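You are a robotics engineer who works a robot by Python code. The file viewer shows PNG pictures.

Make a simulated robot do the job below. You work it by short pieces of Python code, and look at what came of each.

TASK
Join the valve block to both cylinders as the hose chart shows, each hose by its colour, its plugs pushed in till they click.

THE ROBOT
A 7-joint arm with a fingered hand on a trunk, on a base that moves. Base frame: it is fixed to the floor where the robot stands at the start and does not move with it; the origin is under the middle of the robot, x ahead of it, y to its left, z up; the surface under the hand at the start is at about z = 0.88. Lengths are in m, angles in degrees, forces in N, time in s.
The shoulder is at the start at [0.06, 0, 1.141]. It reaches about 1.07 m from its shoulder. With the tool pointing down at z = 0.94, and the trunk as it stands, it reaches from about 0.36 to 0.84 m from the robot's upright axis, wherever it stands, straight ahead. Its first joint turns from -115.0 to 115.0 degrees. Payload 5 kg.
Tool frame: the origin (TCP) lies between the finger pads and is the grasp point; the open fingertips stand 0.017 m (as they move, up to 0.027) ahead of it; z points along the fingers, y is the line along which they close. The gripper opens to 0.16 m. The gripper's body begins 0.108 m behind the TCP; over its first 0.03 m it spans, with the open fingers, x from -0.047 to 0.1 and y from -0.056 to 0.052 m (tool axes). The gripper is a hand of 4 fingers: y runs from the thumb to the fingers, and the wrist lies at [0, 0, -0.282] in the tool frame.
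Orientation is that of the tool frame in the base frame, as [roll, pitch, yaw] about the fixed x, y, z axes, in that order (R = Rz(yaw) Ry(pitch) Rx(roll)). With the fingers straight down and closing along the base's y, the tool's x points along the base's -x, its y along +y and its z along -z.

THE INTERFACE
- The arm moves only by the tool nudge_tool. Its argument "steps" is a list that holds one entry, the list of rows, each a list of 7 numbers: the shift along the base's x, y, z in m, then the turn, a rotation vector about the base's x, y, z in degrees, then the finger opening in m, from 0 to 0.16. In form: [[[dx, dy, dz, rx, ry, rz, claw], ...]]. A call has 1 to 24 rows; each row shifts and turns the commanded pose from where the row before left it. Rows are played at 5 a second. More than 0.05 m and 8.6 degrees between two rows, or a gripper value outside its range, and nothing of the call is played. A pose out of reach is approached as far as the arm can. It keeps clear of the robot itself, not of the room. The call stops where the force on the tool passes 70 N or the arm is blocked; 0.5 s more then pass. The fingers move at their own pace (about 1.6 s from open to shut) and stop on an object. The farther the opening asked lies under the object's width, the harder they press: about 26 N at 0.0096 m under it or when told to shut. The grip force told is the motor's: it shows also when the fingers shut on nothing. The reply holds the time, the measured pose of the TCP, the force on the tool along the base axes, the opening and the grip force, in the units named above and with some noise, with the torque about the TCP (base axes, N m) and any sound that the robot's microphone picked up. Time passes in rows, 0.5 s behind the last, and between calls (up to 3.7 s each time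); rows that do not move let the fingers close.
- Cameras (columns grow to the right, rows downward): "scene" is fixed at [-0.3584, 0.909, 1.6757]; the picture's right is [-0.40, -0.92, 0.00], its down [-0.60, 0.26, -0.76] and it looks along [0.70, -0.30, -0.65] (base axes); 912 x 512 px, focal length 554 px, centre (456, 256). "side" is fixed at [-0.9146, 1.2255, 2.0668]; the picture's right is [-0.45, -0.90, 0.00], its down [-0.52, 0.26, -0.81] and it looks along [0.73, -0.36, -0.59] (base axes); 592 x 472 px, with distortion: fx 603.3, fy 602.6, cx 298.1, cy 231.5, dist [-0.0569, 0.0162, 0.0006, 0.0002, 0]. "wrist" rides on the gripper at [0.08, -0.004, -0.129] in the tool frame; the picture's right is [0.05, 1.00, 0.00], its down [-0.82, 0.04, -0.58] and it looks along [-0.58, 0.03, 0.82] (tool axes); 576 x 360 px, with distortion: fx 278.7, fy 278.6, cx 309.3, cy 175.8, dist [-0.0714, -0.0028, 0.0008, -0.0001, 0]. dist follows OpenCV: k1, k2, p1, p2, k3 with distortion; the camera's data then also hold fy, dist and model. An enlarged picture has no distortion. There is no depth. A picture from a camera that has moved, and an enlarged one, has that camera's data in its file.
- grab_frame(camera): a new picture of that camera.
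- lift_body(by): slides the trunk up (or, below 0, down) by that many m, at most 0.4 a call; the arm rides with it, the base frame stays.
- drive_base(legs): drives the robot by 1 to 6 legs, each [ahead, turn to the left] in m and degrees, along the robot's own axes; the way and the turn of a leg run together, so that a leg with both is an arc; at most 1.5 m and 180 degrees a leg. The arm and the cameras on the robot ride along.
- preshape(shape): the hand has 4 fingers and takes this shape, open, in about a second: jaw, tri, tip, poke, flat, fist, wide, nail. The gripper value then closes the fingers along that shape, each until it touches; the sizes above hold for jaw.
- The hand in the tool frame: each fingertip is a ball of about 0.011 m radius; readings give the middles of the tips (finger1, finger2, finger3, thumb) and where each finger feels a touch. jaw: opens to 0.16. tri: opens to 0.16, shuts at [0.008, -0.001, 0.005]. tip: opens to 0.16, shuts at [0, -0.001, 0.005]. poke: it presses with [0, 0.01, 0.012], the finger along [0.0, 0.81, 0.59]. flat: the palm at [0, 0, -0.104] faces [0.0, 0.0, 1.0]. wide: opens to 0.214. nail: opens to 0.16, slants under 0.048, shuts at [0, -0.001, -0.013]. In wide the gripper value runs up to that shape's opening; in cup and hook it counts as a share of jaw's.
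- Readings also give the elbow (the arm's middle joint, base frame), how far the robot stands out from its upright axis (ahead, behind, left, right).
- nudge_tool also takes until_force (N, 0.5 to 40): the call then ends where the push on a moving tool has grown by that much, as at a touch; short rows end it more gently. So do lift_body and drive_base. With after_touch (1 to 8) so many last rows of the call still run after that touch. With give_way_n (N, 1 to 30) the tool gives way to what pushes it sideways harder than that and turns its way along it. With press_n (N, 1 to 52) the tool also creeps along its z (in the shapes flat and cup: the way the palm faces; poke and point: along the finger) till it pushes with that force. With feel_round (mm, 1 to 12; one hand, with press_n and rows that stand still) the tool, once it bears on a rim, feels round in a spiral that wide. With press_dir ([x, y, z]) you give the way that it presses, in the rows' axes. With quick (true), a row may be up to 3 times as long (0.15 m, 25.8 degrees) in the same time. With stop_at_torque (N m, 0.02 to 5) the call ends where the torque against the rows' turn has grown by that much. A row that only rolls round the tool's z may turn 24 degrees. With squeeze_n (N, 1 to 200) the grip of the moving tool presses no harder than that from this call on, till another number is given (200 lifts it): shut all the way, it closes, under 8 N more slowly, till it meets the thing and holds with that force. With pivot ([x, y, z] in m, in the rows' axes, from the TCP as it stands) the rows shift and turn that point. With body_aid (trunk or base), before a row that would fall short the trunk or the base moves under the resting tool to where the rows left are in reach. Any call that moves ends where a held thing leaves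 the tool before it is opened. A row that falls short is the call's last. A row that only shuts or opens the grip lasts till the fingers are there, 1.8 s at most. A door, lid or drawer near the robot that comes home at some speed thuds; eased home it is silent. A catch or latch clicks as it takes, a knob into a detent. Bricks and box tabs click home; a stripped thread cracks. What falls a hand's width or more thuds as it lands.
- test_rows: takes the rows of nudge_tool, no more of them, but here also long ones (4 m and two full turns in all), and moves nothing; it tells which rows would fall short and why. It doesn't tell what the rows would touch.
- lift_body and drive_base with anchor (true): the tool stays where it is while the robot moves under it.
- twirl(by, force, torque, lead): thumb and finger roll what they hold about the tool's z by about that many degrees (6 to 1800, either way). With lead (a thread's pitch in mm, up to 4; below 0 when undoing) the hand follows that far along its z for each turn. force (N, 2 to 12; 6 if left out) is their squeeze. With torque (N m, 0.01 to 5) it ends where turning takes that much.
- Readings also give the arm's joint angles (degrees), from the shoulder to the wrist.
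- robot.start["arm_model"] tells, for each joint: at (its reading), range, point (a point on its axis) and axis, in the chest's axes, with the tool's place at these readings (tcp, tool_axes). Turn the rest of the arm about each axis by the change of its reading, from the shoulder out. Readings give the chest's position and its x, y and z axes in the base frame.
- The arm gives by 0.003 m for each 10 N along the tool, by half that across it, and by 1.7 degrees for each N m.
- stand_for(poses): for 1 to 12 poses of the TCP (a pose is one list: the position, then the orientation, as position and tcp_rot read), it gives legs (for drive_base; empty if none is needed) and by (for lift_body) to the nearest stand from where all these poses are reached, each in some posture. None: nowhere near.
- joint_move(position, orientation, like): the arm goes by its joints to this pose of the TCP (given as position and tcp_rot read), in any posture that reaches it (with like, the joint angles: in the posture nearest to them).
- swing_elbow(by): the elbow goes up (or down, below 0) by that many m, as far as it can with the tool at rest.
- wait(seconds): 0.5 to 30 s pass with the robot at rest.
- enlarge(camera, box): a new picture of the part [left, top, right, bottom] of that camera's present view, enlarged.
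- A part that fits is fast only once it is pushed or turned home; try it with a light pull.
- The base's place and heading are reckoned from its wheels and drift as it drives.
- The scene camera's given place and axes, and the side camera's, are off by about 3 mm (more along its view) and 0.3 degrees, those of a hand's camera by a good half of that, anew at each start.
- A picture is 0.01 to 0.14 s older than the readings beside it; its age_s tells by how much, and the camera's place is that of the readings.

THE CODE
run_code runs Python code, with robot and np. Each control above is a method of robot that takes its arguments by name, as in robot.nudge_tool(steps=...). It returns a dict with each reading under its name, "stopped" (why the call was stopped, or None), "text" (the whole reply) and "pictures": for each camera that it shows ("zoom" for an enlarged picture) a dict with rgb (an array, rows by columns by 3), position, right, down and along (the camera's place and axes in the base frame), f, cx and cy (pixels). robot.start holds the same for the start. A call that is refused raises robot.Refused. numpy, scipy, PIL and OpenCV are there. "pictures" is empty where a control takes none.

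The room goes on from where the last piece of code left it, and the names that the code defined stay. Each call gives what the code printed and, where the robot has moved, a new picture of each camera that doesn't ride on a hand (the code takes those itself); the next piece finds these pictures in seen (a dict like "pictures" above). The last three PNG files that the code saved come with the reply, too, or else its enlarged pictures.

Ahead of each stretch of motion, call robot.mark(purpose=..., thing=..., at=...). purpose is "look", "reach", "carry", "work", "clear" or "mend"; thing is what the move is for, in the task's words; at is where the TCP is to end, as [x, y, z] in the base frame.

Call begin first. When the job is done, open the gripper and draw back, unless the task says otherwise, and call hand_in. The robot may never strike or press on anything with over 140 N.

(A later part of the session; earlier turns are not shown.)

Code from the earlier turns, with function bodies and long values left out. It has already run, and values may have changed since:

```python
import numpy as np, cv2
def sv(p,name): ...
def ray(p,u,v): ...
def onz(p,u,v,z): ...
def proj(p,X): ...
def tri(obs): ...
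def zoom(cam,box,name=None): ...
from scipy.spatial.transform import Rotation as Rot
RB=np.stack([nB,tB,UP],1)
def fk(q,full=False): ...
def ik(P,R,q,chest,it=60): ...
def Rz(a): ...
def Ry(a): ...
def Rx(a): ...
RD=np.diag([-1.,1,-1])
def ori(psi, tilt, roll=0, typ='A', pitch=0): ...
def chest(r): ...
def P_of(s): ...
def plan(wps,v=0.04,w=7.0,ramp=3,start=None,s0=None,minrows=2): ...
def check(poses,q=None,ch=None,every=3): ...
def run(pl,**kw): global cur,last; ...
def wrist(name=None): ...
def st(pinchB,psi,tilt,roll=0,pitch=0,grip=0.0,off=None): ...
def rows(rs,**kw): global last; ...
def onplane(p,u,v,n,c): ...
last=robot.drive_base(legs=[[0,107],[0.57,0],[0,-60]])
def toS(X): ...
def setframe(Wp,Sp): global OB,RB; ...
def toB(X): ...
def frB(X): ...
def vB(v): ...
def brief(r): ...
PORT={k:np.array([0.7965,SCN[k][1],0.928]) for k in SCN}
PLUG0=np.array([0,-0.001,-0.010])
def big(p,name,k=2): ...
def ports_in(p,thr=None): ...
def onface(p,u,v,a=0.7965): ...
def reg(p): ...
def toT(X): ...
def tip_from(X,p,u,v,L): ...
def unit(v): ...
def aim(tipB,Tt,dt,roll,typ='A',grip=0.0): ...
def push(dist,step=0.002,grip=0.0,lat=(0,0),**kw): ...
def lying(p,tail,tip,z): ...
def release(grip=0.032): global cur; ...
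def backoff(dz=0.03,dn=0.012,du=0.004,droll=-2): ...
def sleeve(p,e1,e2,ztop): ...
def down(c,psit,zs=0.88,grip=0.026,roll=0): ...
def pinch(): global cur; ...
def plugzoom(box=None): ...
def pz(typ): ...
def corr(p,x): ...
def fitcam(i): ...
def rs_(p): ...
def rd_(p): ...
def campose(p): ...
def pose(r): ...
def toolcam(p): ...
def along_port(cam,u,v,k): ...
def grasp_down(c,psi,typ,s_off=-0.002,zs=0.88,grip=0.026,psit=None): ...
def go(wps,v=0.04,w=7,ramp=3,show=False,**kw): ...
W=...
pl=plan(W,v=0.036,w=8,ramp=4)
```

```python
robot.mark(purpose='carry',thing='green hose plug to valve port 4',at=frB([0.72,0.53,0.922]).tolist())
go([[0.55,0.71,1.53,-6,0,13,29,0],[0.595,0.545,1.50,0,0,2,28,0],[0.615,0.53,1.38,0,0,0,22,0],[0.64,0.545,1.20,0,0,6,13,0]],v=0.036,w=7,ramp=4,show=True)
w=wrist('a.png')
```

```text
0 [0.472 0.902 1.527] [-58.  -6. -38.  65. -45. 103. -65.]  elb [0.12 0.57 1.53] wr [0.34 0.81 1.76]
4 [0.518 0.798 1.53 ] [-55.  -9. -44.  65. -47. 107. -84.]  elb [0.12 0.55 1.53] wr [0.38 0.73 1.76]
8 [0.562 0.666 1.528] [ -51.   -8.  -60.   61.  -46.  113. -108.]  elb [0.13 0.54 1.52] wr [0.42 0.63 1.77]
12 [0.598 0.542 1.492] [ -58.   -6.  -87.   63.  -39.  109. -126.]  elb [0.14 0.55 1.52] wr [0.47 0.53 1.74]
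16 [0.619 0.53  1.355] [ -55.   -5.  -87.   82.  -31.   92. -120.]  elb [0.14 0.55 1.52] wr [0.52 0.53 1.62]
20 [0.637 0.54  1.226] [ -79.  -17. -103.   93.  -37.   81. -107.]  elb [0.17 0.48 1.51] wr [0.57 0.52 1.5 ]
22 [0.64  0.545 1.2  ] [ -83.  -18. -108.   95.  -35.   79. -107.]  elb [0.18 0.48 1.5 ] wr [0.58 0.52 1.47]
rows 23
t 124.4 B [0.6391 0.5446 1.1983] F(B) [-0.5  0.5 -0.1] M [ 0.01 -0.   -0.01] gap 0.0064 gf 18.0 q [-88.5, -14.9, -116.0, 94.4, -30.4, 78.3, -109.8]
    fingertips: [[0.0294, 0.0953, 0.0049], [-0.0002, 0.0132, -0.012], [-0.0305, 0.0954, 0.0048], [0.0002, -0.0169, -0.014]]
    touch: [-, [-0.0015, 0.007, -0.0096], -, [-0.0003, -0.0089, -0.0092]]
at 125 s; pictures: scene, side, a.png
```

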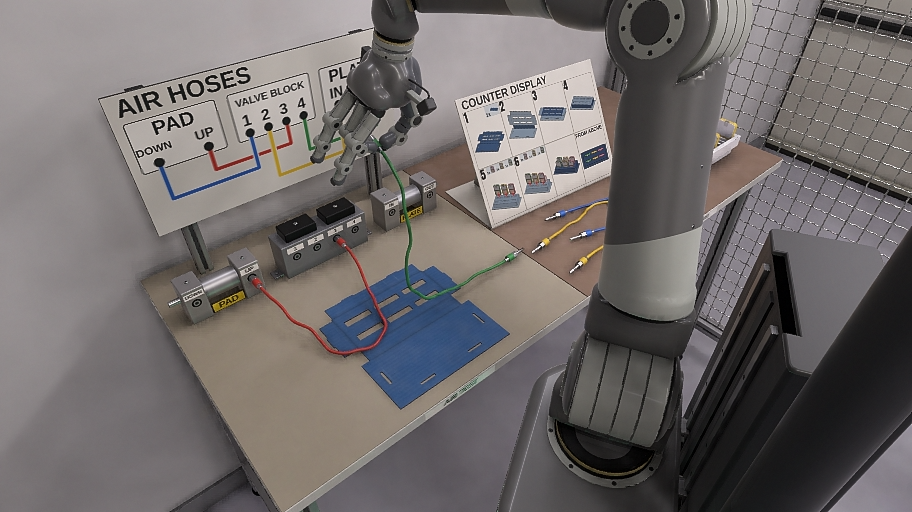

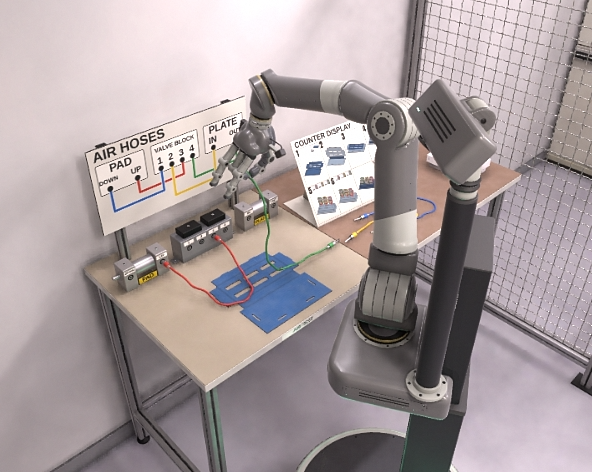

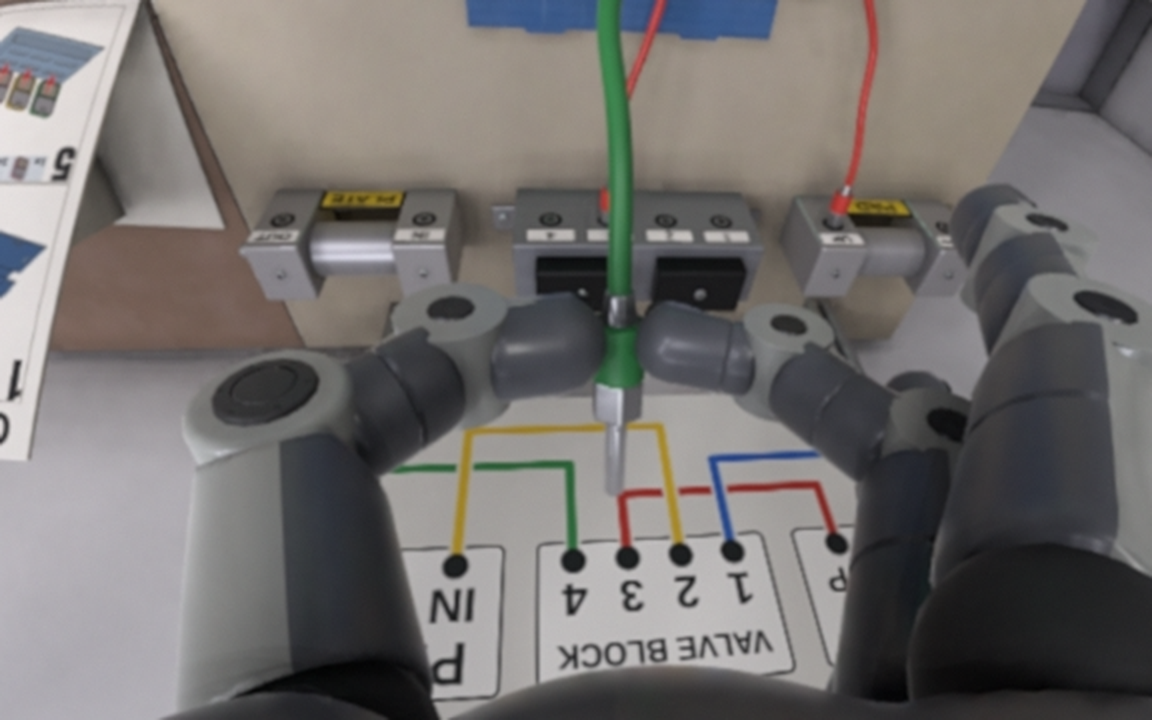

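```python
ch=chest(last);qa=np.array(last['joint angles'])
def jpath(qa,qb,n=9):
    out=[]
    for u in np.linspace(0,1,n):
        x,R=fk(qa+(qb-qa)*u);out.append(np.r_[toB(ch[0]+ch[1]@x),Rot.from_matrix(RB.T@ch[1]@R@RD).as_euler('ZYX',degrees=True)])
    return np.array(out)
for s in ([0.64,0.58,1.17,0,0,8,10,0],[0.66,0.60,1.08,0,0,18,5,0]):
    P,R=P_of(s)
    for seed in ([40,8,2,97,-3,78,-133],[15,8,-25,97,-3,78,-133],[-15,10,-50,97,-3,78,-133]):
        qb,e=ik(P,R,seed,ch);print(s[:3],np.round(qb),round(e,4));print(np.round(jpath(qa,qb,7),2))
```

```text
[0.64, 0.58, 1.17] [  36.   10.    2.   96.  -12.   77. -120.] 0.0
[[  0.64   0.55   1.2   -0.27 -12.65   5.93]
 [  0.63   0.55   1.25  -0.54 -18.01   5.85]
 [  0.62   0.56   1.28   0.24 -20.79   3.84]
 [  0.62   0.57   1.28   1.31 -20.6    1.63]
 [  0.63   0.58   1.25   1.81 -17.91   0.97]
 [  0.64   0.58   1.21   1.32 -13.89   2.99]
 [  0.64   0.58   1.17  -0.   -10.     8.  ]]
[0.64, 0.58, 1.17] [  13.   11.  -25.   96.   -7.   78. -125.] 0.0
[[  0.64   0.55   1.2   -0.27 -12.65   5.93]
 [  0.63   0.55   1.24  -0.54 -17.11   6.3 ]
 [  0.62   0.56   1.27  -0.01 -19.58   5.19]
 [  0.62   0.57   1.27   0.83 -19.73   3.73]
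 [  0.63   0.58   1.25   1.33 -17.73   3.15]
 [  0.63   0.58   1.21   1.07 -14.2    4.4 ]
 [  0.64   0.58   1.17  -0.   -10.     8.  ]]
[0.64, 0.58, 1.17] [  -9.   15.  -53.   96.    0.   81. -133.] 0.0
[[  0.64   0.55   1.2   -0.27 -12.65   5.93]
 [  0.63   0.55   1.24  -0.49 -16.21   6.51]
 [  0.62   0.56   1.26  -0.06 -18.23   5.99]
 [  0.62   0.57   1.26   0.62 -18.46   5.11]
 [  0.62   0.58   1.25   1.08 -16.92   4.71]
 [  0.63   0.58   1.22   0.93 -13.94   5.51]
 [  0.64   0.58   1.17   0.   -10.     8.  ]]
[0.66, 0.6, 1.08] [  39.   21.    2.   96.   -0.   73. -128.] 0.0
[[  0.64   0.55   1.2   -0.27 -12.65   5.93]
 [  0.63   0.56   1.26   0.34 -18.79   5.41]
 [  0.63   0.57   1.27   2.16 -21.06   2.87]
 [  0.64   0.59   1.25   3.77 -19.26   1.12]
 [  0.65   0.6    1.2    3.95 -14.62   2.55]
 [  0.66   0.6    1.13   2.57  -9.17   8.21]
 [  0.66   0.6    1.08  -0.    -5.    18.  ]]
[0.66, 0.6, 1.08] [  18.   22.  -24.   96.    9.   77. -136.] 0.0
[[  0.64   0.55   1.2   -0.27 -12.65   5.93]
 [  0.63   0.56   1.25   0.24 -17.74   6.42]
 [  0.62   0.57   1.27   1.74 -19.86   5.23]
 [  0.63   0.59   1.25   3.19 -18.73   4.32]
 [  0.64   0.6    1.21   3.56 -14.99   5.55]
 [  0.65   0.6    1.15   2.46  -9.94  10.02]
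 [  0.66   0.6    1.08  -0.    -5.    18.  ]]
[0.66, 0.6, 1.08] [   2.   27.  -47.   96.   17.   83. -146.] 0.0
[[  0.64   0.55   1.2   -0.27 -12.65   5.93]
 [  0.63   0.56   1.25   0.2  -16.7    6.9 ]
 [  0.62   0.58   1.27   1.55 -18.39   6.5 ]
 [  0.62   0.6    1.25   2.91 -17.45   6.21]
 [  0.64   0.61   1.21   3.37 -14.3    7.49]
 [  0.65   0.61   1.15   2.44  -9.8   11.31]
 [  0.66   0.6    1.08  -0.    -5.    18.  ]]
at 125 s; pictures: none, as the robot has not moved
```

```python
s=np.array([0.655,0.615,1.09,0,0,17,6,0]);P,R=P_of(s)
qb,e=ik(P,R,[37,20,2,96,-2,73,-127],ch);print(qb)
last=robot.joint_move(position=P.tolist(),orientation=Rot.from_matrix(R).as_euler('xyz',degrees=True).tolist(),like=qb.tolist());cur=s.copy();brief(last)
w=wrist('a.png');zoom('scene',[330,190,610,340],'b.png');
```

```text
[  36.8639   18.427     1.8328   97.4386   -0.5943   71.9779 -124.9348]
Traceback (most recent call last):
  File "code63", line 4, in <module>
    last=robot.joint_move(position=P.tolist(),orientation=Rot.from_matrix(R).as_euler('xyz',degrees=True).tolist(),like=qb.tolist());cur=s.copy();brief(last)
Refused: it found no way there; nothing moved
at 125 s; pictures: scene, side
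```

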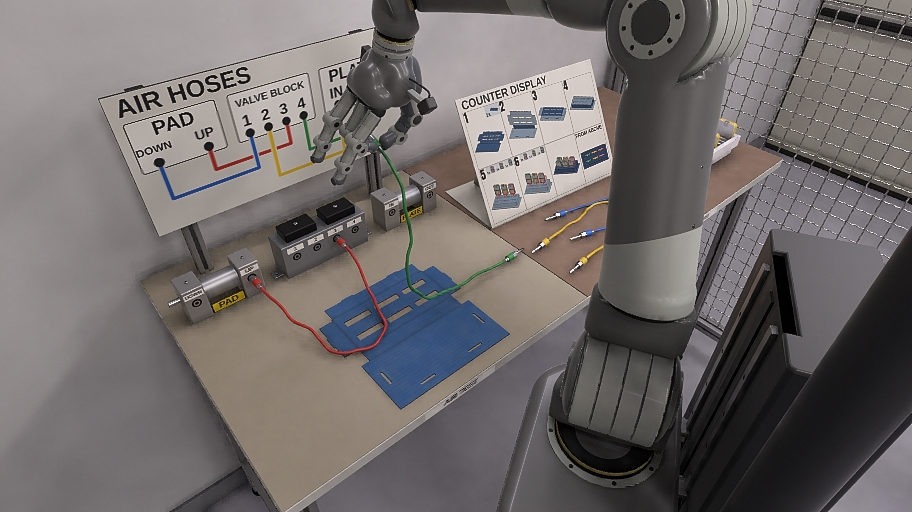

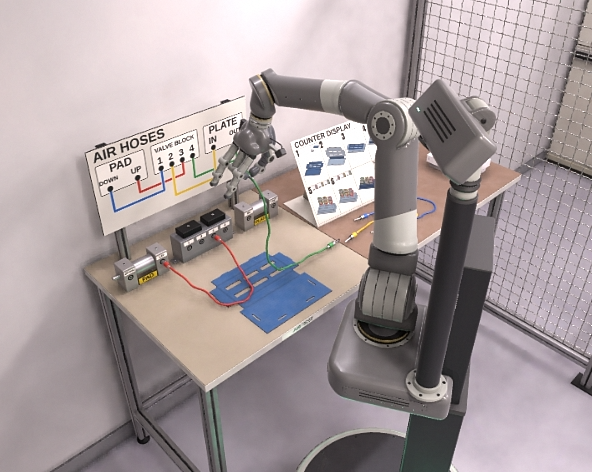

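```python
done=False
for s in ([0.655,0.615,1.09,0,0,17,6,0],[0.645,0.61,1.15,0,0,10,10,0],[0.64,0.60,1.20,0,0,6,13,0]):
    s=np.array(s);P,R=P_of(s)
    for seed in ([37,12,2,96,-2,73,-127],[15,12,-25,97,3,78,-133],[-15,15,-50,97,5,78,-133]):
        qb,e=ik(P,R,seed,ch)
        try:
            last=robot.joint_move(position=[float(x) for x in P],orientation=[float(x) for x in Rot.from_matrix(R).as_euler('xyz',degrees=True)],like=[float(x) for x in qb]);cur=s.copy();brief(last);done=True;print(s,qb);break
        except robot.Refused as ex: print(s[:3],np.round(qb),ex)
    if done:break
```

```text
[0.655 0.615 1.09 ] [  37.   18.    2.   97.   -1.   72. -125.] it found no way there; nothing moved
[0.655 0.615 1.09 ] [  16.   20.  -24.   97.    8.   75. -133.] it found no way there; nothing moved
[0.655 0.615 1.09 ] [  -2.   25.  -48.   97.   16.   81. -143.] it found no way there; nothing moved
[0.645 0.61  1.15 ] [  34.   11.    1.   97.   -9.   73. -118.] it found no way there; nothing moved
[0.645 0.61  1.15 ] [  11.   12.  -25.   97.   -3.   75. -124.] it found no way there; nothing moved
[0.645 0.61  1.15 ] [ -11.   17.  -53.   97.    5.   78. -132.] it found no way there; nothing moved
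[0.64 0.6  1.2 ] [  33.    7.    1.   95.  -15.   77. -116.] it found no way there; nothing moved
[0.64 0.6  1.2 ] [   8.    8.  -25.   95.  -11.   77. -119.] it found no way there; nothing moved
[0.64 0.6  1.2 ] [ -17.   11.  -55.   95.   -4.   79. -125.] it found no way there; nothing moved
at 125 s; pictures: scene, side
```

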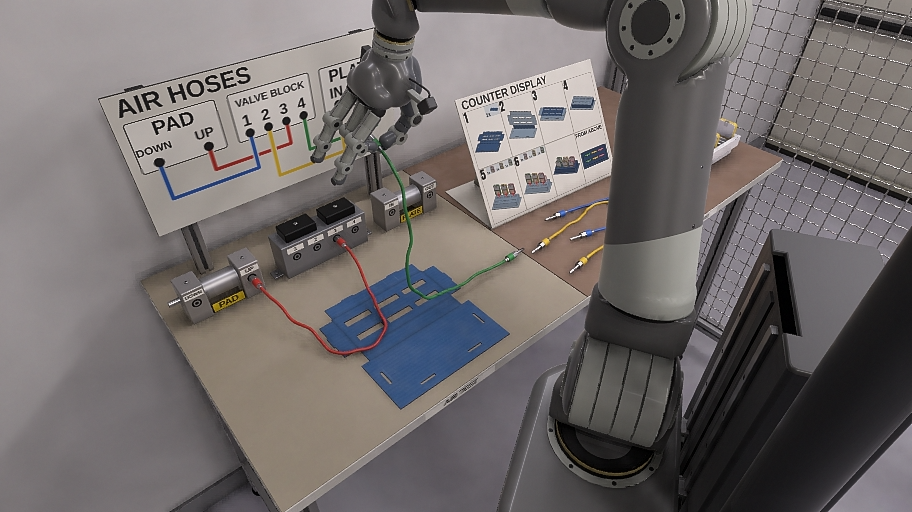

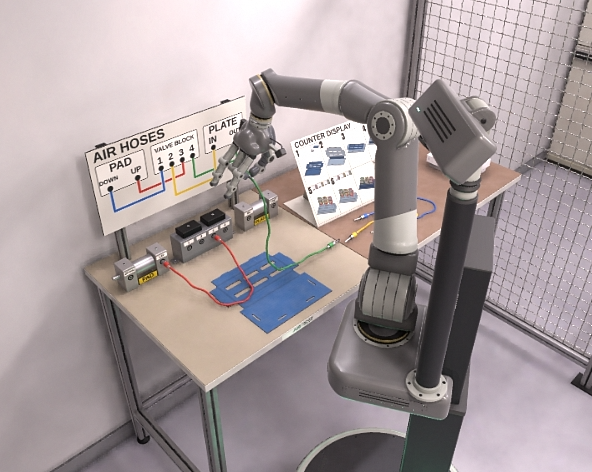

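```python
def selfmotion(q,P,R,ch,n=60):
    q=np.array(q,float);out=[]
    for i in range(n):
        x,Rx_,pts,axs=fk(q,True);J=np.vstack([np.cross(axs,x-pts).T,0.3*axs.T]);N=np.linalg.svd(J)[2][-1]
        dz=(fk(q+N*0.5,True)[2][3,2]-pts[3,2])
        if abs(dz)<2e-6:break
        q2,e=ik(P,R,q+np.sign(dz)*N*4,ch)
        if fk(q2,True)[2][3,2]<=pts[3,2]:break
        q=q2;out.append(np.r_[q,fk(q,True)[2][3,2]])
    return np.array(out)
for s in ([0.60,0.62,1.22,0,0,0,32,0],[0.58,0.62,1.23,0,0,0,38,0],[0.60,0.68,1.20,0,0,-10,30,0],[0.60,0.68,1.18,0,0,-25,25,0]):
    pl=plan([s],v=0.03,w=6);print(s);q=check(pl[2],every=10)
    sm=selfmotion(q,*pl[2][-1],ch);print(np.round(sm[::max(1,len(sm)//4)],3) if len(sm) else None, np.round(sm[-1],3) if len(sm) else '')
```

```text
[0.6, 0.62, 1.22, 0, 0, 0, 32, 0]
0 [0.636 0.551 1.2  ] [ -86.  -12. -115.   97.  -28.   75. -110.]  elb [0.17 0.51 1.51] wr [0.57 0.52 1.47]
5 [0.6  0.62 1.22] [ -86.   23. -126.  117.   15.   55. -126.]  elb [0.07 0.71 1.5 ] wr [0.45 0.62 1.46]
[[ -88.529   21.861 -126.708  116.575   13.592   54.587 -123.629    0.368]
 [ -98.255   17.874 -132.747  116.576    6.56    52.098 -116.403    0.377]
 [-108.84    15.031 -140.417  116.576    0.38    50.684 -110.402    0.382]
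 [-112.      14.394 -142.863  116.577   -1.227   50.417 -108.889    0.383]] [-112.      14.394 -142.863  116.577   -1.227   50.417 -108.889    0.383]
[0.58, 0.62, 1.23, 0, 0, 0, 38, 0]
0 [0.635 0.55  1.2  ] [ -86.  -12. -115.   97.  -27.   75. -110.]  elb [0.17 0.51 1.51] wr [0.57 0.52 1.47]
6 [0.58 0.62 1.23] [ -91.   31. -133.  123.   26.   53. -133.]  elb [0.03 0.75 1.49] wr [0.41 0.62 1.45]
[[ -93.117   29.492 -134.38   123.164   24.497   51.349 -131.367    0.35 ]
 [ -99.892   26.445 -138.055  123.165   19.083   48.404 -125.279    0.36 ]
 [-106.96    23.939 -142.399  123.165   13.609   46.21  -119.456    0.366]
 [-112.      22.497 -145.747  123.166    9.862   45.063 -115.623    0.37 ]
 [-112.      22.497 -145.747  123.166    9.862   45.063 -115.622    0.37 ]] [-112.      22.497 -145.747  123.166    9.862   45.063 -115.622    0.37 ]
[0.6, 0.68, 1.2, 0, 0, -10, 30, 0]
0 [0.636 0.554 1.198] [ -88.  -13. -115.   96.  -29.   76. -109.]  elb [0.18 0.51 1.51] wr [0.57 0.53 1.47]
6 [0.6  0.68 1.2 ] [ -88.   21. -111.  113.   -9.   54.  -93.]  elb [0.07 0.71 1.51] wr [0.46 0.73 1.44]
[[ -89.919   19.221 -111.135  113.483  -11.371   53.671  -90.855    0.37 ]
 [ -93.57    16.441 -112.691  113.483  -16.2     53.646  -86.741    0.375]
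 [ -97.815   13.926 -115.027  113.483  -20.691   53.883  -83.059    0.38 ]
 [-102.651   11.778 -118.204  113.483  -24.635   54.293  -79.944    0.383]
 [-107.945   10.053 -122.125  113.483  -27.91    54.773  -77.442    0.385]
 [-112.       9.045 -125.353  113.484  -29.893   55.126  -75.967    0.386]] [-112.       9.045 -125.353  113.484  -29.893   55.126  -75.967    0.386]
[0.6, 0.68, 1.18, 0, 0, -25, 25, 0]
0 [0.637 0.552 1.197] [ -89.  -13. -116.   96.  -30.   76. -108.]  elb [0.18 0.51 1.51] wr [0.57 0.53 1.47]
7 [0.6  0.68 1.18] [-112.  -14. -104.  107.  -77.   88.  -56.]  elb [0.2  0.55 1.51] wr [0.49 0.8  1.41]
None
at 125 s; pictures: none, as the robot has not moved
```

```python
import itertools,time
def sim(W,q=None,v=0.03,w=6):
    pl=plan(W,v=v,w=w);q=np.array(last['joint angles']) if q is None else q;Q=[]
    for p,R in pl[2]:
        q,e=ik(p,R,q,ch,it=25)
        Q.append(q)
        if e>1e-3:return None,len(pl[0])
    return np.array(Q),len(pl[0])
fin=st([0.7175,0.523,0.930],0,0,46,0,off=PLUG0)
res=[];t0=time.time()
for a1,b1,z1_,p1_ in itertools.product((0.60,0.56),(0.62,0.68),(1.18,1.10),(20,32)):
    for b2,z2_ in ((b1,1.0),):
        W=[[a1,b1,z1_,0,0,6,p1_,0],[0.64,b2,z2_,0,0,16,10,0],fin]
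        Q,n=sim(W)
        if Q is not None: print(W[0],n,np.round(Q[-1]),'minj1',Q[:,0].min().round(),'maxstep',np.abs(np.diff(Q,axis=0)).max().round())
        else: print(W[0],'fail')
print(time.time()-t0)
```

```text
[0.6, 0.62, 1.18, 0, 0, 6, 20, 0] fail
[0.6, 0.62, 1.18, 0, 0, 6, 32, 0] fail
[0.6, 0.62, 1.1, 0, 0, 6, 20, 0] fail
[0.6, 0.62, 1.1, 0, 0, 6, 32, 0] fail
[0.6, 0.68, 1.18, 0, 0, 6, 20, 0] fail
[0.6, 0.68, 1.18, 0, 0, 6, 32, 0] 20 [  39.   57.  -23.   74.   27.  104. -172.] minj1 -88.0 maxstep 25.0
[0.6, 0.68, 1.1, 0, 0, 6, 20, 0] fail
[0.6, 0.68, 1.1, 0, 0, 6, 32, 0] 19 [  39.   57.  -23.   74.   27.  104. -172.] minj1 -86.0 maxstep 25.0
[0.56, 0.62, 1.18, 0, 0, 6, 20, 0] fail
[0.56, 0.62, 1.18, 0, 0, 6, 32, 0] fail
[0.56, 0.62, 1.1, 0, 0, 6, 20, 0] fail
[0.56, 0.62, 1.1, 0, 0, 6, 32, 0] fail
[0.56, 0.68, 1.18, 0, 0, 6, 20, 0] 21 [  39.   57.  -23.   74.   27.  104. -172.] minj1 -87.0 maxstep 20.0
[0.56, 0.68, 1.18, 0, 0, 6, 32, 0] 21 [  39.   57.  -23.   74.   27.  104. -172.] minj1 -91.0 maxstep 22.0
[0.56, 0.68, 1.1, 0, 0, 6, 20, 0] 20 [  39.   57.  -23.   74.   27.  104. -172.] minj1 -87.0 maxstep 25.0
[0.56, 0.68, 1.1, 0, 0, 6, 32, 0] 20 [  39.   57.  -23.   74.   27.  104. -172.] minj1 -91.0 maxstep 30.0
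3.6410210132598877
at 125 s; pictures: none, as the robot has not moved
```

```python
W=[[0.585,0.675,1.15,0,0,5,29,0],[0.60,0.68,1.08,0,0,9,20,0],[0.645,0.645,1.02,0,0,17,8,0]]
Q,n=sim(W,v=0.022,w=4.5);print(np.round(Q))
sm=selfmotion(Q[-1],*P_of(np.array(W[-1])),ch);print(np.round(sm[-1],2))
if Q is not None and Q[-1,1]>10:
    robot.mark(purpose='mend',thing='green hose, arm posture',at=frB(W[-1][:3]).tolist())
    go(W,v=0.022,w=4.5)
```

```text
[[ -87.  -13. -115.   96.  -28.   76. -110.]
 [ -83.   -9. -113.  100.  -22.   71. -111.]
 [ -78.   -1. -110.  105.  -12.   66. -114.]
 [ -77.    8. -113.  109.    0.   63. -121.]
 [ -80.   13. -117.  113.    8.   60. -124.]
 [ -83.   17. -119.  116.   14.   57. -125.]
 [ -86.   20. -120.  119.   18.   54. -124.]
 [ -87.   21. -119.  122.   21.   50. -123.]
 [ -86.   20. -116.  124.   22.   47. -122.]
 [ -80.   16. -109.  123.   19.   46. -119.]
 [ -69.   10.  -96.  122.   14.   44. -115.]
 [ -48.   11.  -76.  120.   17.   47. -120.]
 [ -35.   17.  -68.  117.   24.   52. -129.]
 [ -26.   21.  -62.  114.   28.   59. -137.]
 [ -18.   26.  -58.  111.   30.   65. -143.]
 [ -13.   29.  -55.  108.   30.   69. -146.]
 [ -11.   30.  -54.  106.   30.   71. -147.]]
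[  32.63   20.09    0.51  106.43    8.03   56.67 -123.1     0.35]
rows 17
t 129.4 B [0.6465 0.6455 1.0228] F(B) [ 0.3  0.1 -0.9] M [ 0.05 -0.01 -0.02] gap 0.0064 gf 17.8 q [-10.6, 29.2, -53.6, 106.2, 29.8, 70.9, -146.6]
    fingertips: [[0.0294, 0.0953, 0.0049], [-0.0002, 0.0132, -0.012], [-0.0305, 0.0954, 0.0048], [0.0002, -0.0169, -0.014]]
    touch: [-, [0.0, 0.0058, -0.0089], -, [0.0003, -0.0076, -0.0092]]
at 129 s; pictures: scene, side
```

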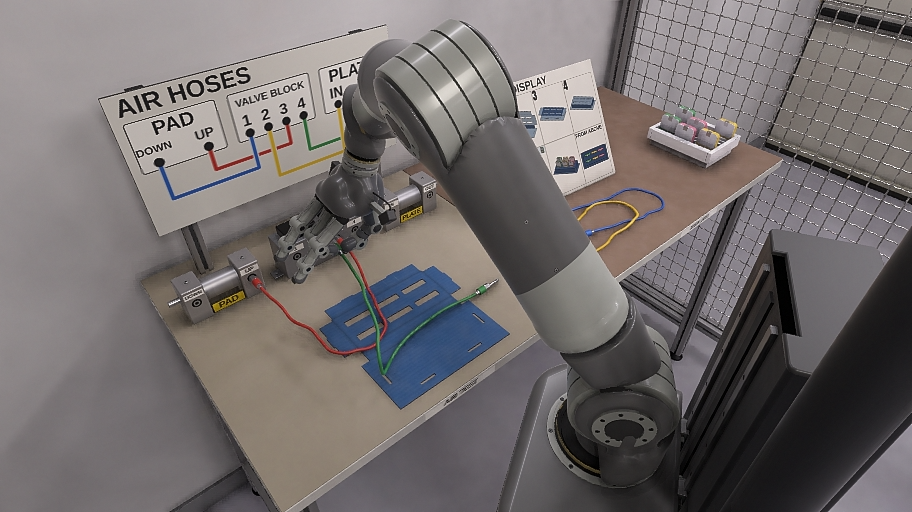

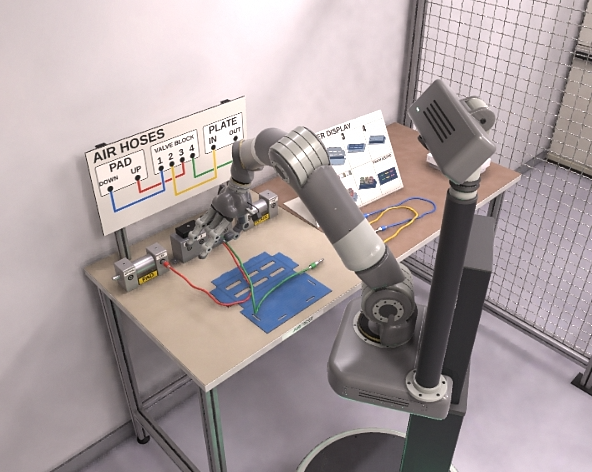

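```python
last=robot.swing_elbow(by=0.05);brief(last)
robot.mark(purpose='carry',thing='green hose plug to valve port 4',at=frB([0.72,0.53,0.922]).tolist())
Tt=np.array([-0.051,0.0,-0.010]);dt=unit([-1,0.02,-0.04])
s=aim(PORT['4']-[0.024,0,0],Tt,dt,45);print(s)
go([[0.68,0.565,0.975,1,0,34,1,0],s],v=0.028,w=6,show=True)
w=wrist();za=zoom('wrist',[230,135,390,235]);big(za,'a.png');zb2=zoom('wrist',[250,210,362,280]);big(zb2,'b.png');s9=zoom('scene',[335,215,415,265],'c.png')
```

```text
t 131.3 B [0.6467 0.6446 1.0228] F(B) [ 0.1 -0.7 -0.2] M [ 0.04  0.01 -0.01] gap 0.0059 gf 18.1 q [26.6, 19.9, -6.3, 106.3, 10.7, 57.7, -125.5]
    fingertips: [[0.0294, 0.0953, 0.0049], [-0.0002, 0.0132, -0.012], [-0.0305, 0.0954, 0.0048], [0.0002, -0.0169, -0.014]]
    touch: [-, [0.0006, 0.0056, -0.009], -, [0.0004, -0.008, -0.0102]]
    out of reach, approached as far as the arm can: row 1
[ 0.7212  0.5294  0.9238  0.8102  0.     45.0172 -2.4292  0.    ]
0 [0.648 0.637 1.02 ] [  29.   21.   -6.  105.   12.   60. -129.]  elb [0.28 0.58 1.49] wr [0.61 0.55 1.28]
4 [0.68  0.565 0.975] [  45.   38.   -3.   90.   14.   81. -151.]  elb [0.36 0.51 1.42] wr [0.68 0.41 1.21]
8 [0.721 0.529 0.924] [  52.   56.   -0.   71.   12.   95. -157.]  elb [0.42 0.46 1.32] wr [0.73 0.33 1.12]
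rows 9
t 133.5 B [0.7219 0.5282 0.9225] F(B) [-0.1 -0.2 -0.9] M [0.   0.01 0.03] gap 0.0059 gf 17.9 q [52.4, 55.9, 1.2, 70.8, 11.6, 94.8, -157.0]
    fingertips: [[0.0294, 0.0953, 0.0049], [-0.0002, 0.0132, -0.012], [-0.0305, 0.0954, 0.0048], [0.0002, -0.0169, -0.014]]
    touch: [-, [-0.0005, 0.0054, -0.0088], -, [-0.0002, -0.0078, -0.0095]]
at 134 s; pictures: scene, side, a.png, b.png, c.png
```

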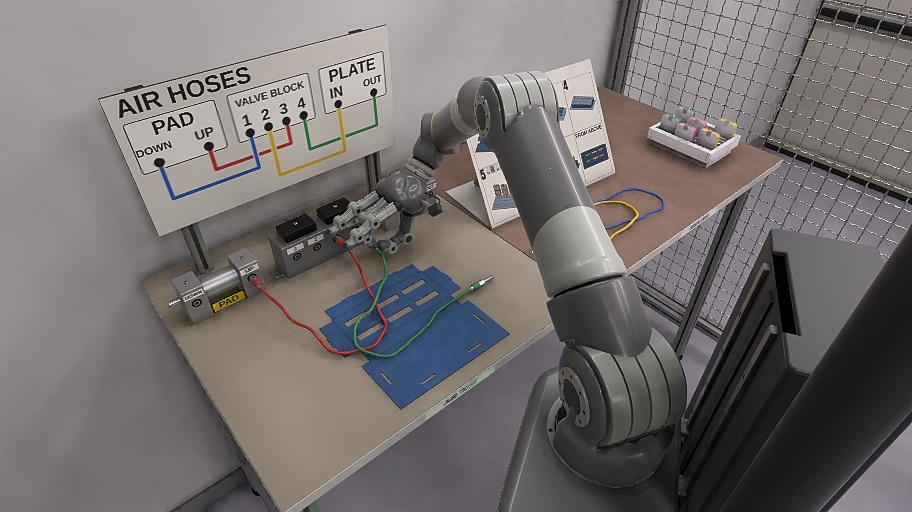

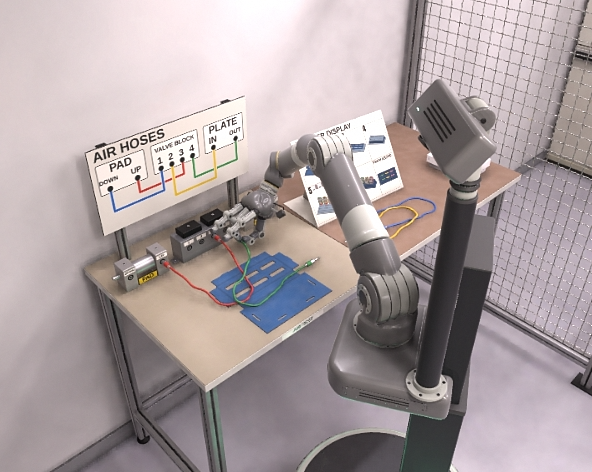

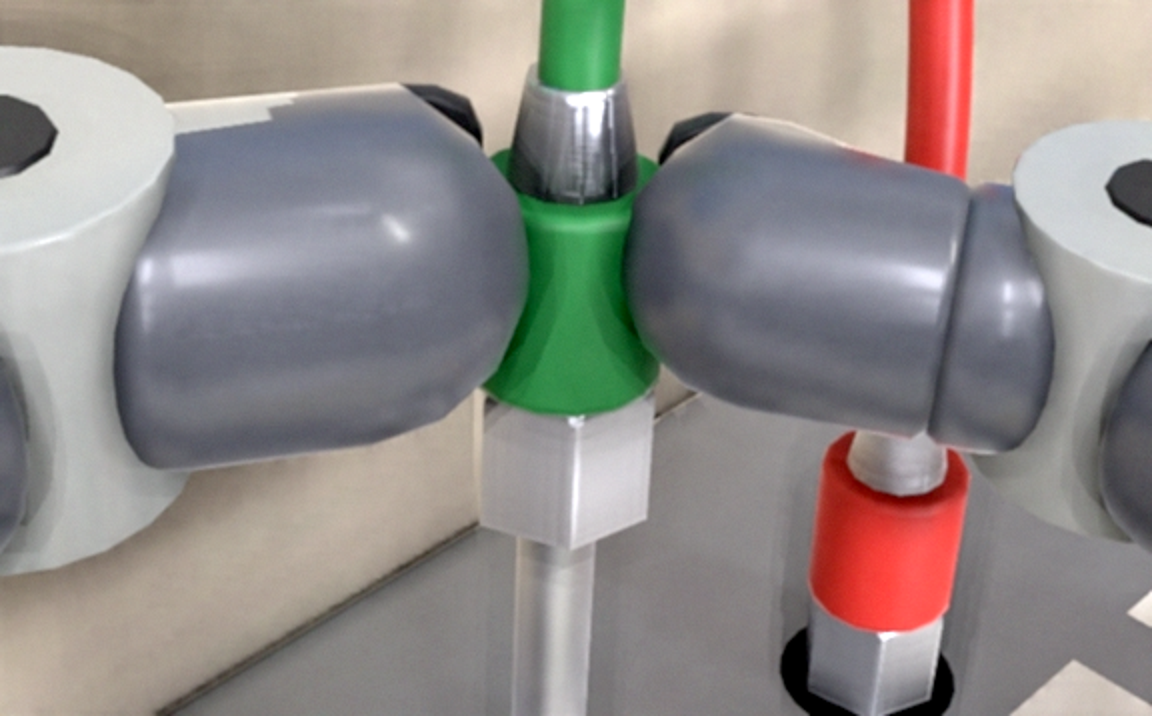

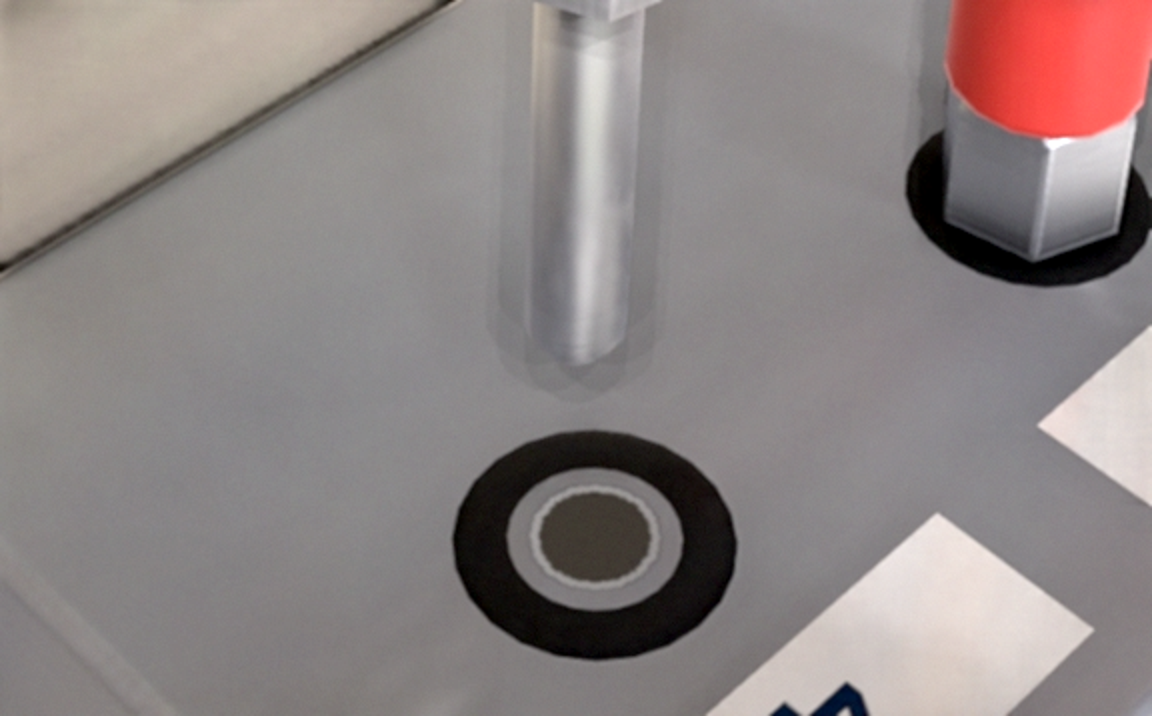

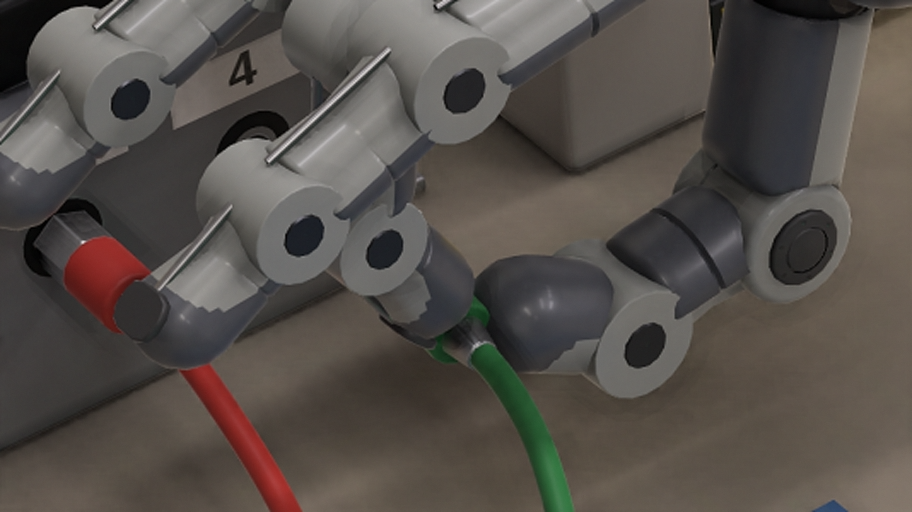

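```python
def plugA(za,tail_w,sc,tail_s,knuck_s,zb,tip_w,L=0.063):
    P,R=pose(last);K=P+R@np.array([0.0146,-0.0392,-0.0215]);cam=dict(sc)
    o,d=ray(cam,*knuck_s);off=K-(o+d*((K-o)@d));print('hand offset seen by fixed camera',vB(-off));cam['position']=cam['position']+off
    X,e=tri([(za,*tail_w),(cam,*tail_s)]);T=tip_from(X,zb,*tip_w,L)
    print('tail',toT(X),np.round(e,4),'tip',toT(T));return toT(T),unit(toT(T)-toT(X))
Tt,dt=plugA(za,(578/2,72/2),rs_(s9),(480,353),(644,345),zb2,(577/2,315/2));print(dt)
pt=onface(zb2,595/2,538/2);print(pt,PORT['4'])
s=aim(pt-[0.006,0,0],Tt,dt,45);print(s,cur)
```

```text
hand offset seen by fixed camera [0.0002 0.     0.0002]
tail [ 0.0127 -0.0001 -0.0066] [0.0002 0.0002] tip [-0.0499  0.0007 -0.0141]
[-0.9928  0.0128 -0.1187]
[0.7965 0.523  0.9297] [0.7965 0.523  0.9287]
[ 0.7393  0.5287  0.924   4.3152  0.     45.2011 -5.3333  0.    ] [ 0.7212  0.5294  0.9238  0.8102  0.     45.0172 -2.4292  0.    ]
at 134 s; pictures: none, as the robot has not moved
```

```python
robot.mark(purpose='work',thing='green hose plug into valve port 4',at=frB(s[:3]+[0.034,0,0]).tolist())
go([s],v=0.01,w=2.5,ramp=2)
P,R=pose(last);print('tip',toB(P+R@Tt),vB(R@dt));print([toB(P+R@np.array(t)) for t in last['fingertips']])
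zb2=zoom('wrist',[250,205,362,275]);big(zb2,'a.png');zoom('side',[225,120,345,230],'b.png');
```

```text
rows 3
t 134.4 B [0.7391 0.5297 0.9241] F(B) [-0.2 -0.  -0.7] M [-0.05  0.02  0.03] gap 0.0059 gf 17.6 q [51.1, 61.3, 1.5, 59.6, 4.5, 104.2, -156.8]
    fingertips: [[0.0294, 0.0953, 0.0049], [-0.0002, 0.0132, -0.012], [-0.0305, 0.0954, 0.0048], [0.0002, -0.0169, -0.014]]
    touch: [-, [0.0009, 0.005, -0.0092], -, [-0.0006, -0.0087, -0.0107]]
tip [0.7903 0.5241 0.9302] [1.     0.0003 0.0055]
[array([0.7102, 0.5984, 0.9906]), array([0.7408, 0.5307, 0.9419]), array([0.7697, 0.6029, 0.9855]), array([0.7404, 0.5079, 0.922 ])]
at 134 s; pictures: scene, side, a.png, b.png
```

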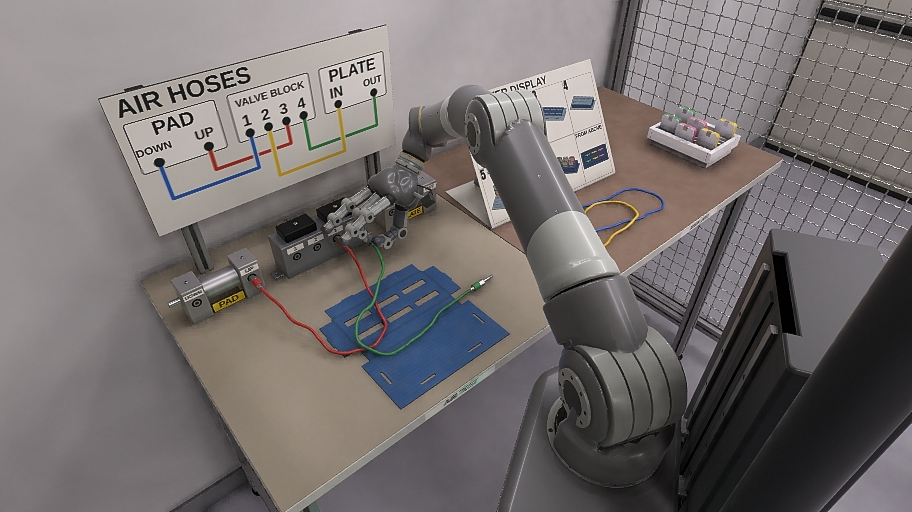

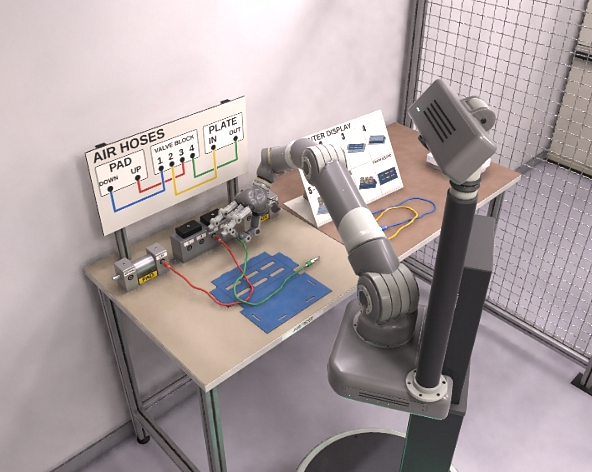

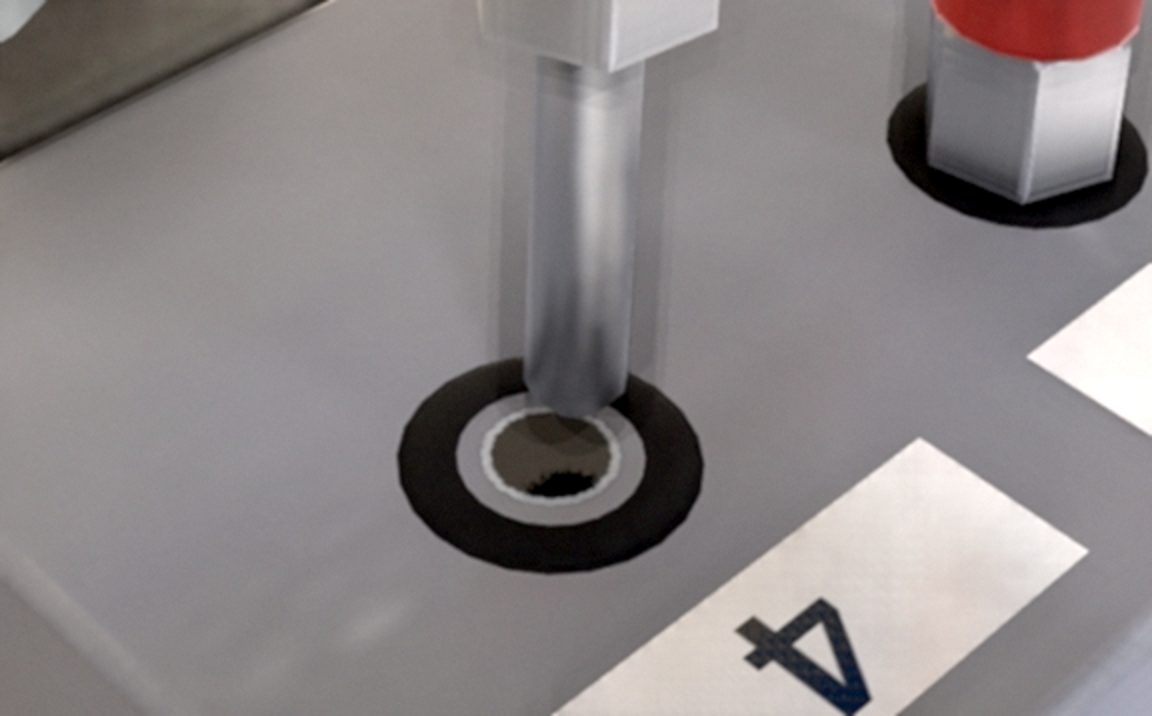

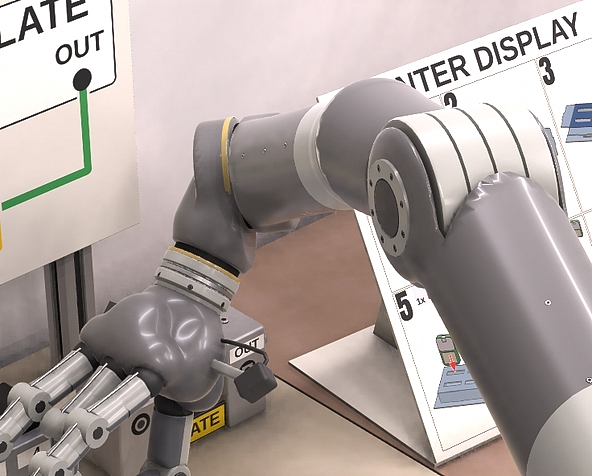

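```python
def insert(dist,lat=(0,0),droll=0.0,step=0.002,**kw):
    P,R=pose(last);T=P+R@Tt;n=RB[:,0]
    M=Rot.from_rotvec(n*np.radians(droll)).as_matrix();d0=RB@np.array([0.001,lat[0],lat[1]])+(T+M@(P-T)-P)
    k=int(np.ceil((dist-0.001)/step));rs=[list(d0)+list(n*droll)+[0]]+[list(n*(dist-0.001)/k)+[0,0,0,0]]*k
    cur[5]+=droll*(1 if cur[3]>-90 else -1)
    r=rows(rs,**kw);P,R=pose(last);print('    tip',toB(P+R@Tt));return r
insert(0.039,lat=(-0.0011,-0.0007),droll=2,until_force=19,squeeze_n=20)
zb2=zoom('wrist',[230,140,390,240]);big(zb2,'a.png')
```

```text
t 139.3 B [0.7727 0.5269 0.9227] F(B) [-9.  -0.6 -0.1] M [ 0.07 -0.26 -0.24] gap 0.0059 gf 20.0 q [51.3, 69.3, 2.9, 44.9, 1.4, 112.2, -156.2]
    fingertips: [[0.0294, 0.0953, 0.0049], [-0.0001, 0.0117, -0.0127], [-0.03, 0.0951, 0.0039], [0.0002, -0.0169, -0.014]]
    touch: [-, [-0.0005, 0.0052, -0.0067], [-0.0332, 0.0947, 0.0126], [-0.0001, -0.0075, -0.0074]]
    heard: snap
    stopped in row 20: the force on the tool changed by as much as was asked; the commanded pose now lies on the row's line, as far along as the tool got
    tip [0.8237 0.5206 0.9288]
at 139 s; pictures: scene, side, a.png
```

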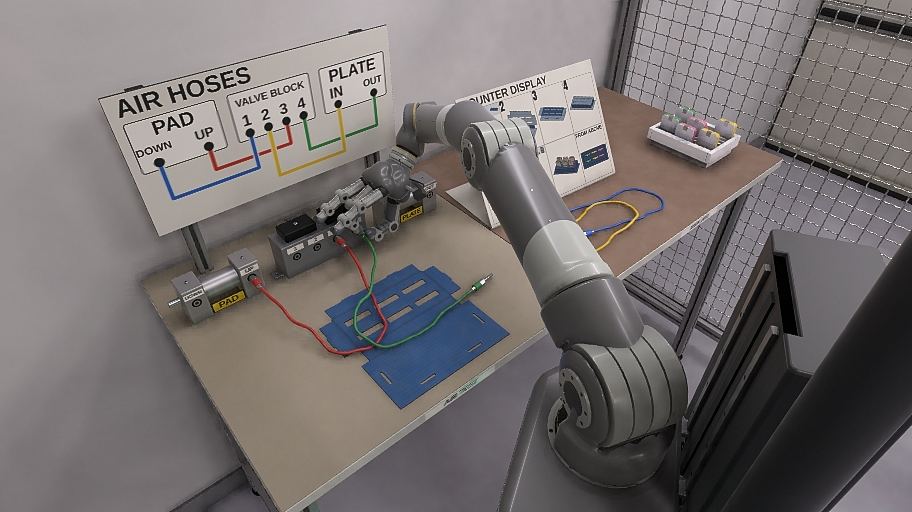

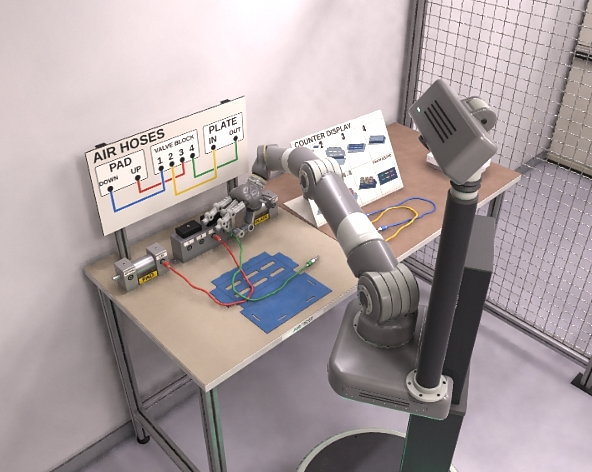

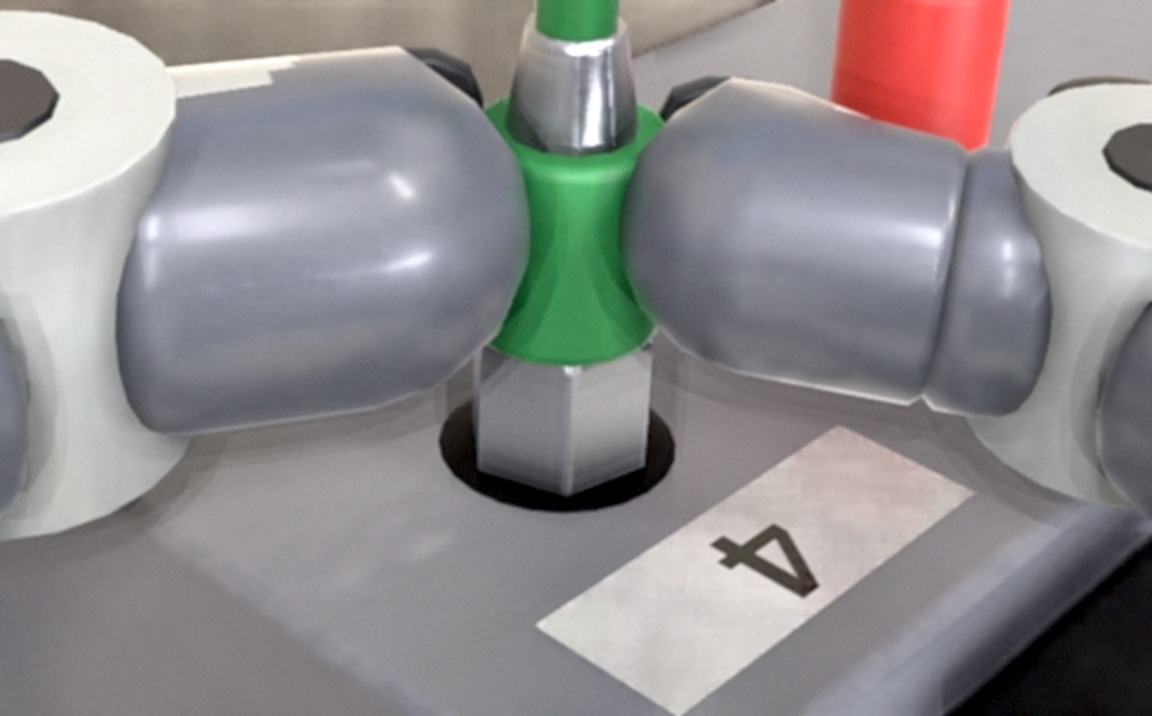

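```python
push(-0.0055,step=0.0018)
zb2=zoom('wrist',[230,140,390,240]);big(zb2,'a.png');sg=zoom('scene',[420,250,540,330],'b.png');sg2=zoom('side',[275,235,345,291],'c.png')
```

```text
t 140.4 B [0.7717 0.5283 0.9247] F(B) [ 8.8 -2.7 -1.1] M [ 0.14 -0.02 -0.09] gap 0.0059 gf 19.8 q [51.3, 68.7, 3.0, 45.8, 1.5, 112.1, -156.4]
    fingertips: [[0.0294, 0.0953, 0.0049], [-0.0001, 0.0117, -0.0127], [-0.03, 0.0951, 0.0039], [0.0002, -0.0169, -0.014]]
    touch: [-, [0.001, 0.0051, -0.0056], [-0.0342, 0.0934, 0.0126], [0.0004, -0.0084, -0.0085]]
    tip [0.8228 0.5222 0.9306]
at 140 s; pictures: scene, side, a.png, b.png, c.png
```

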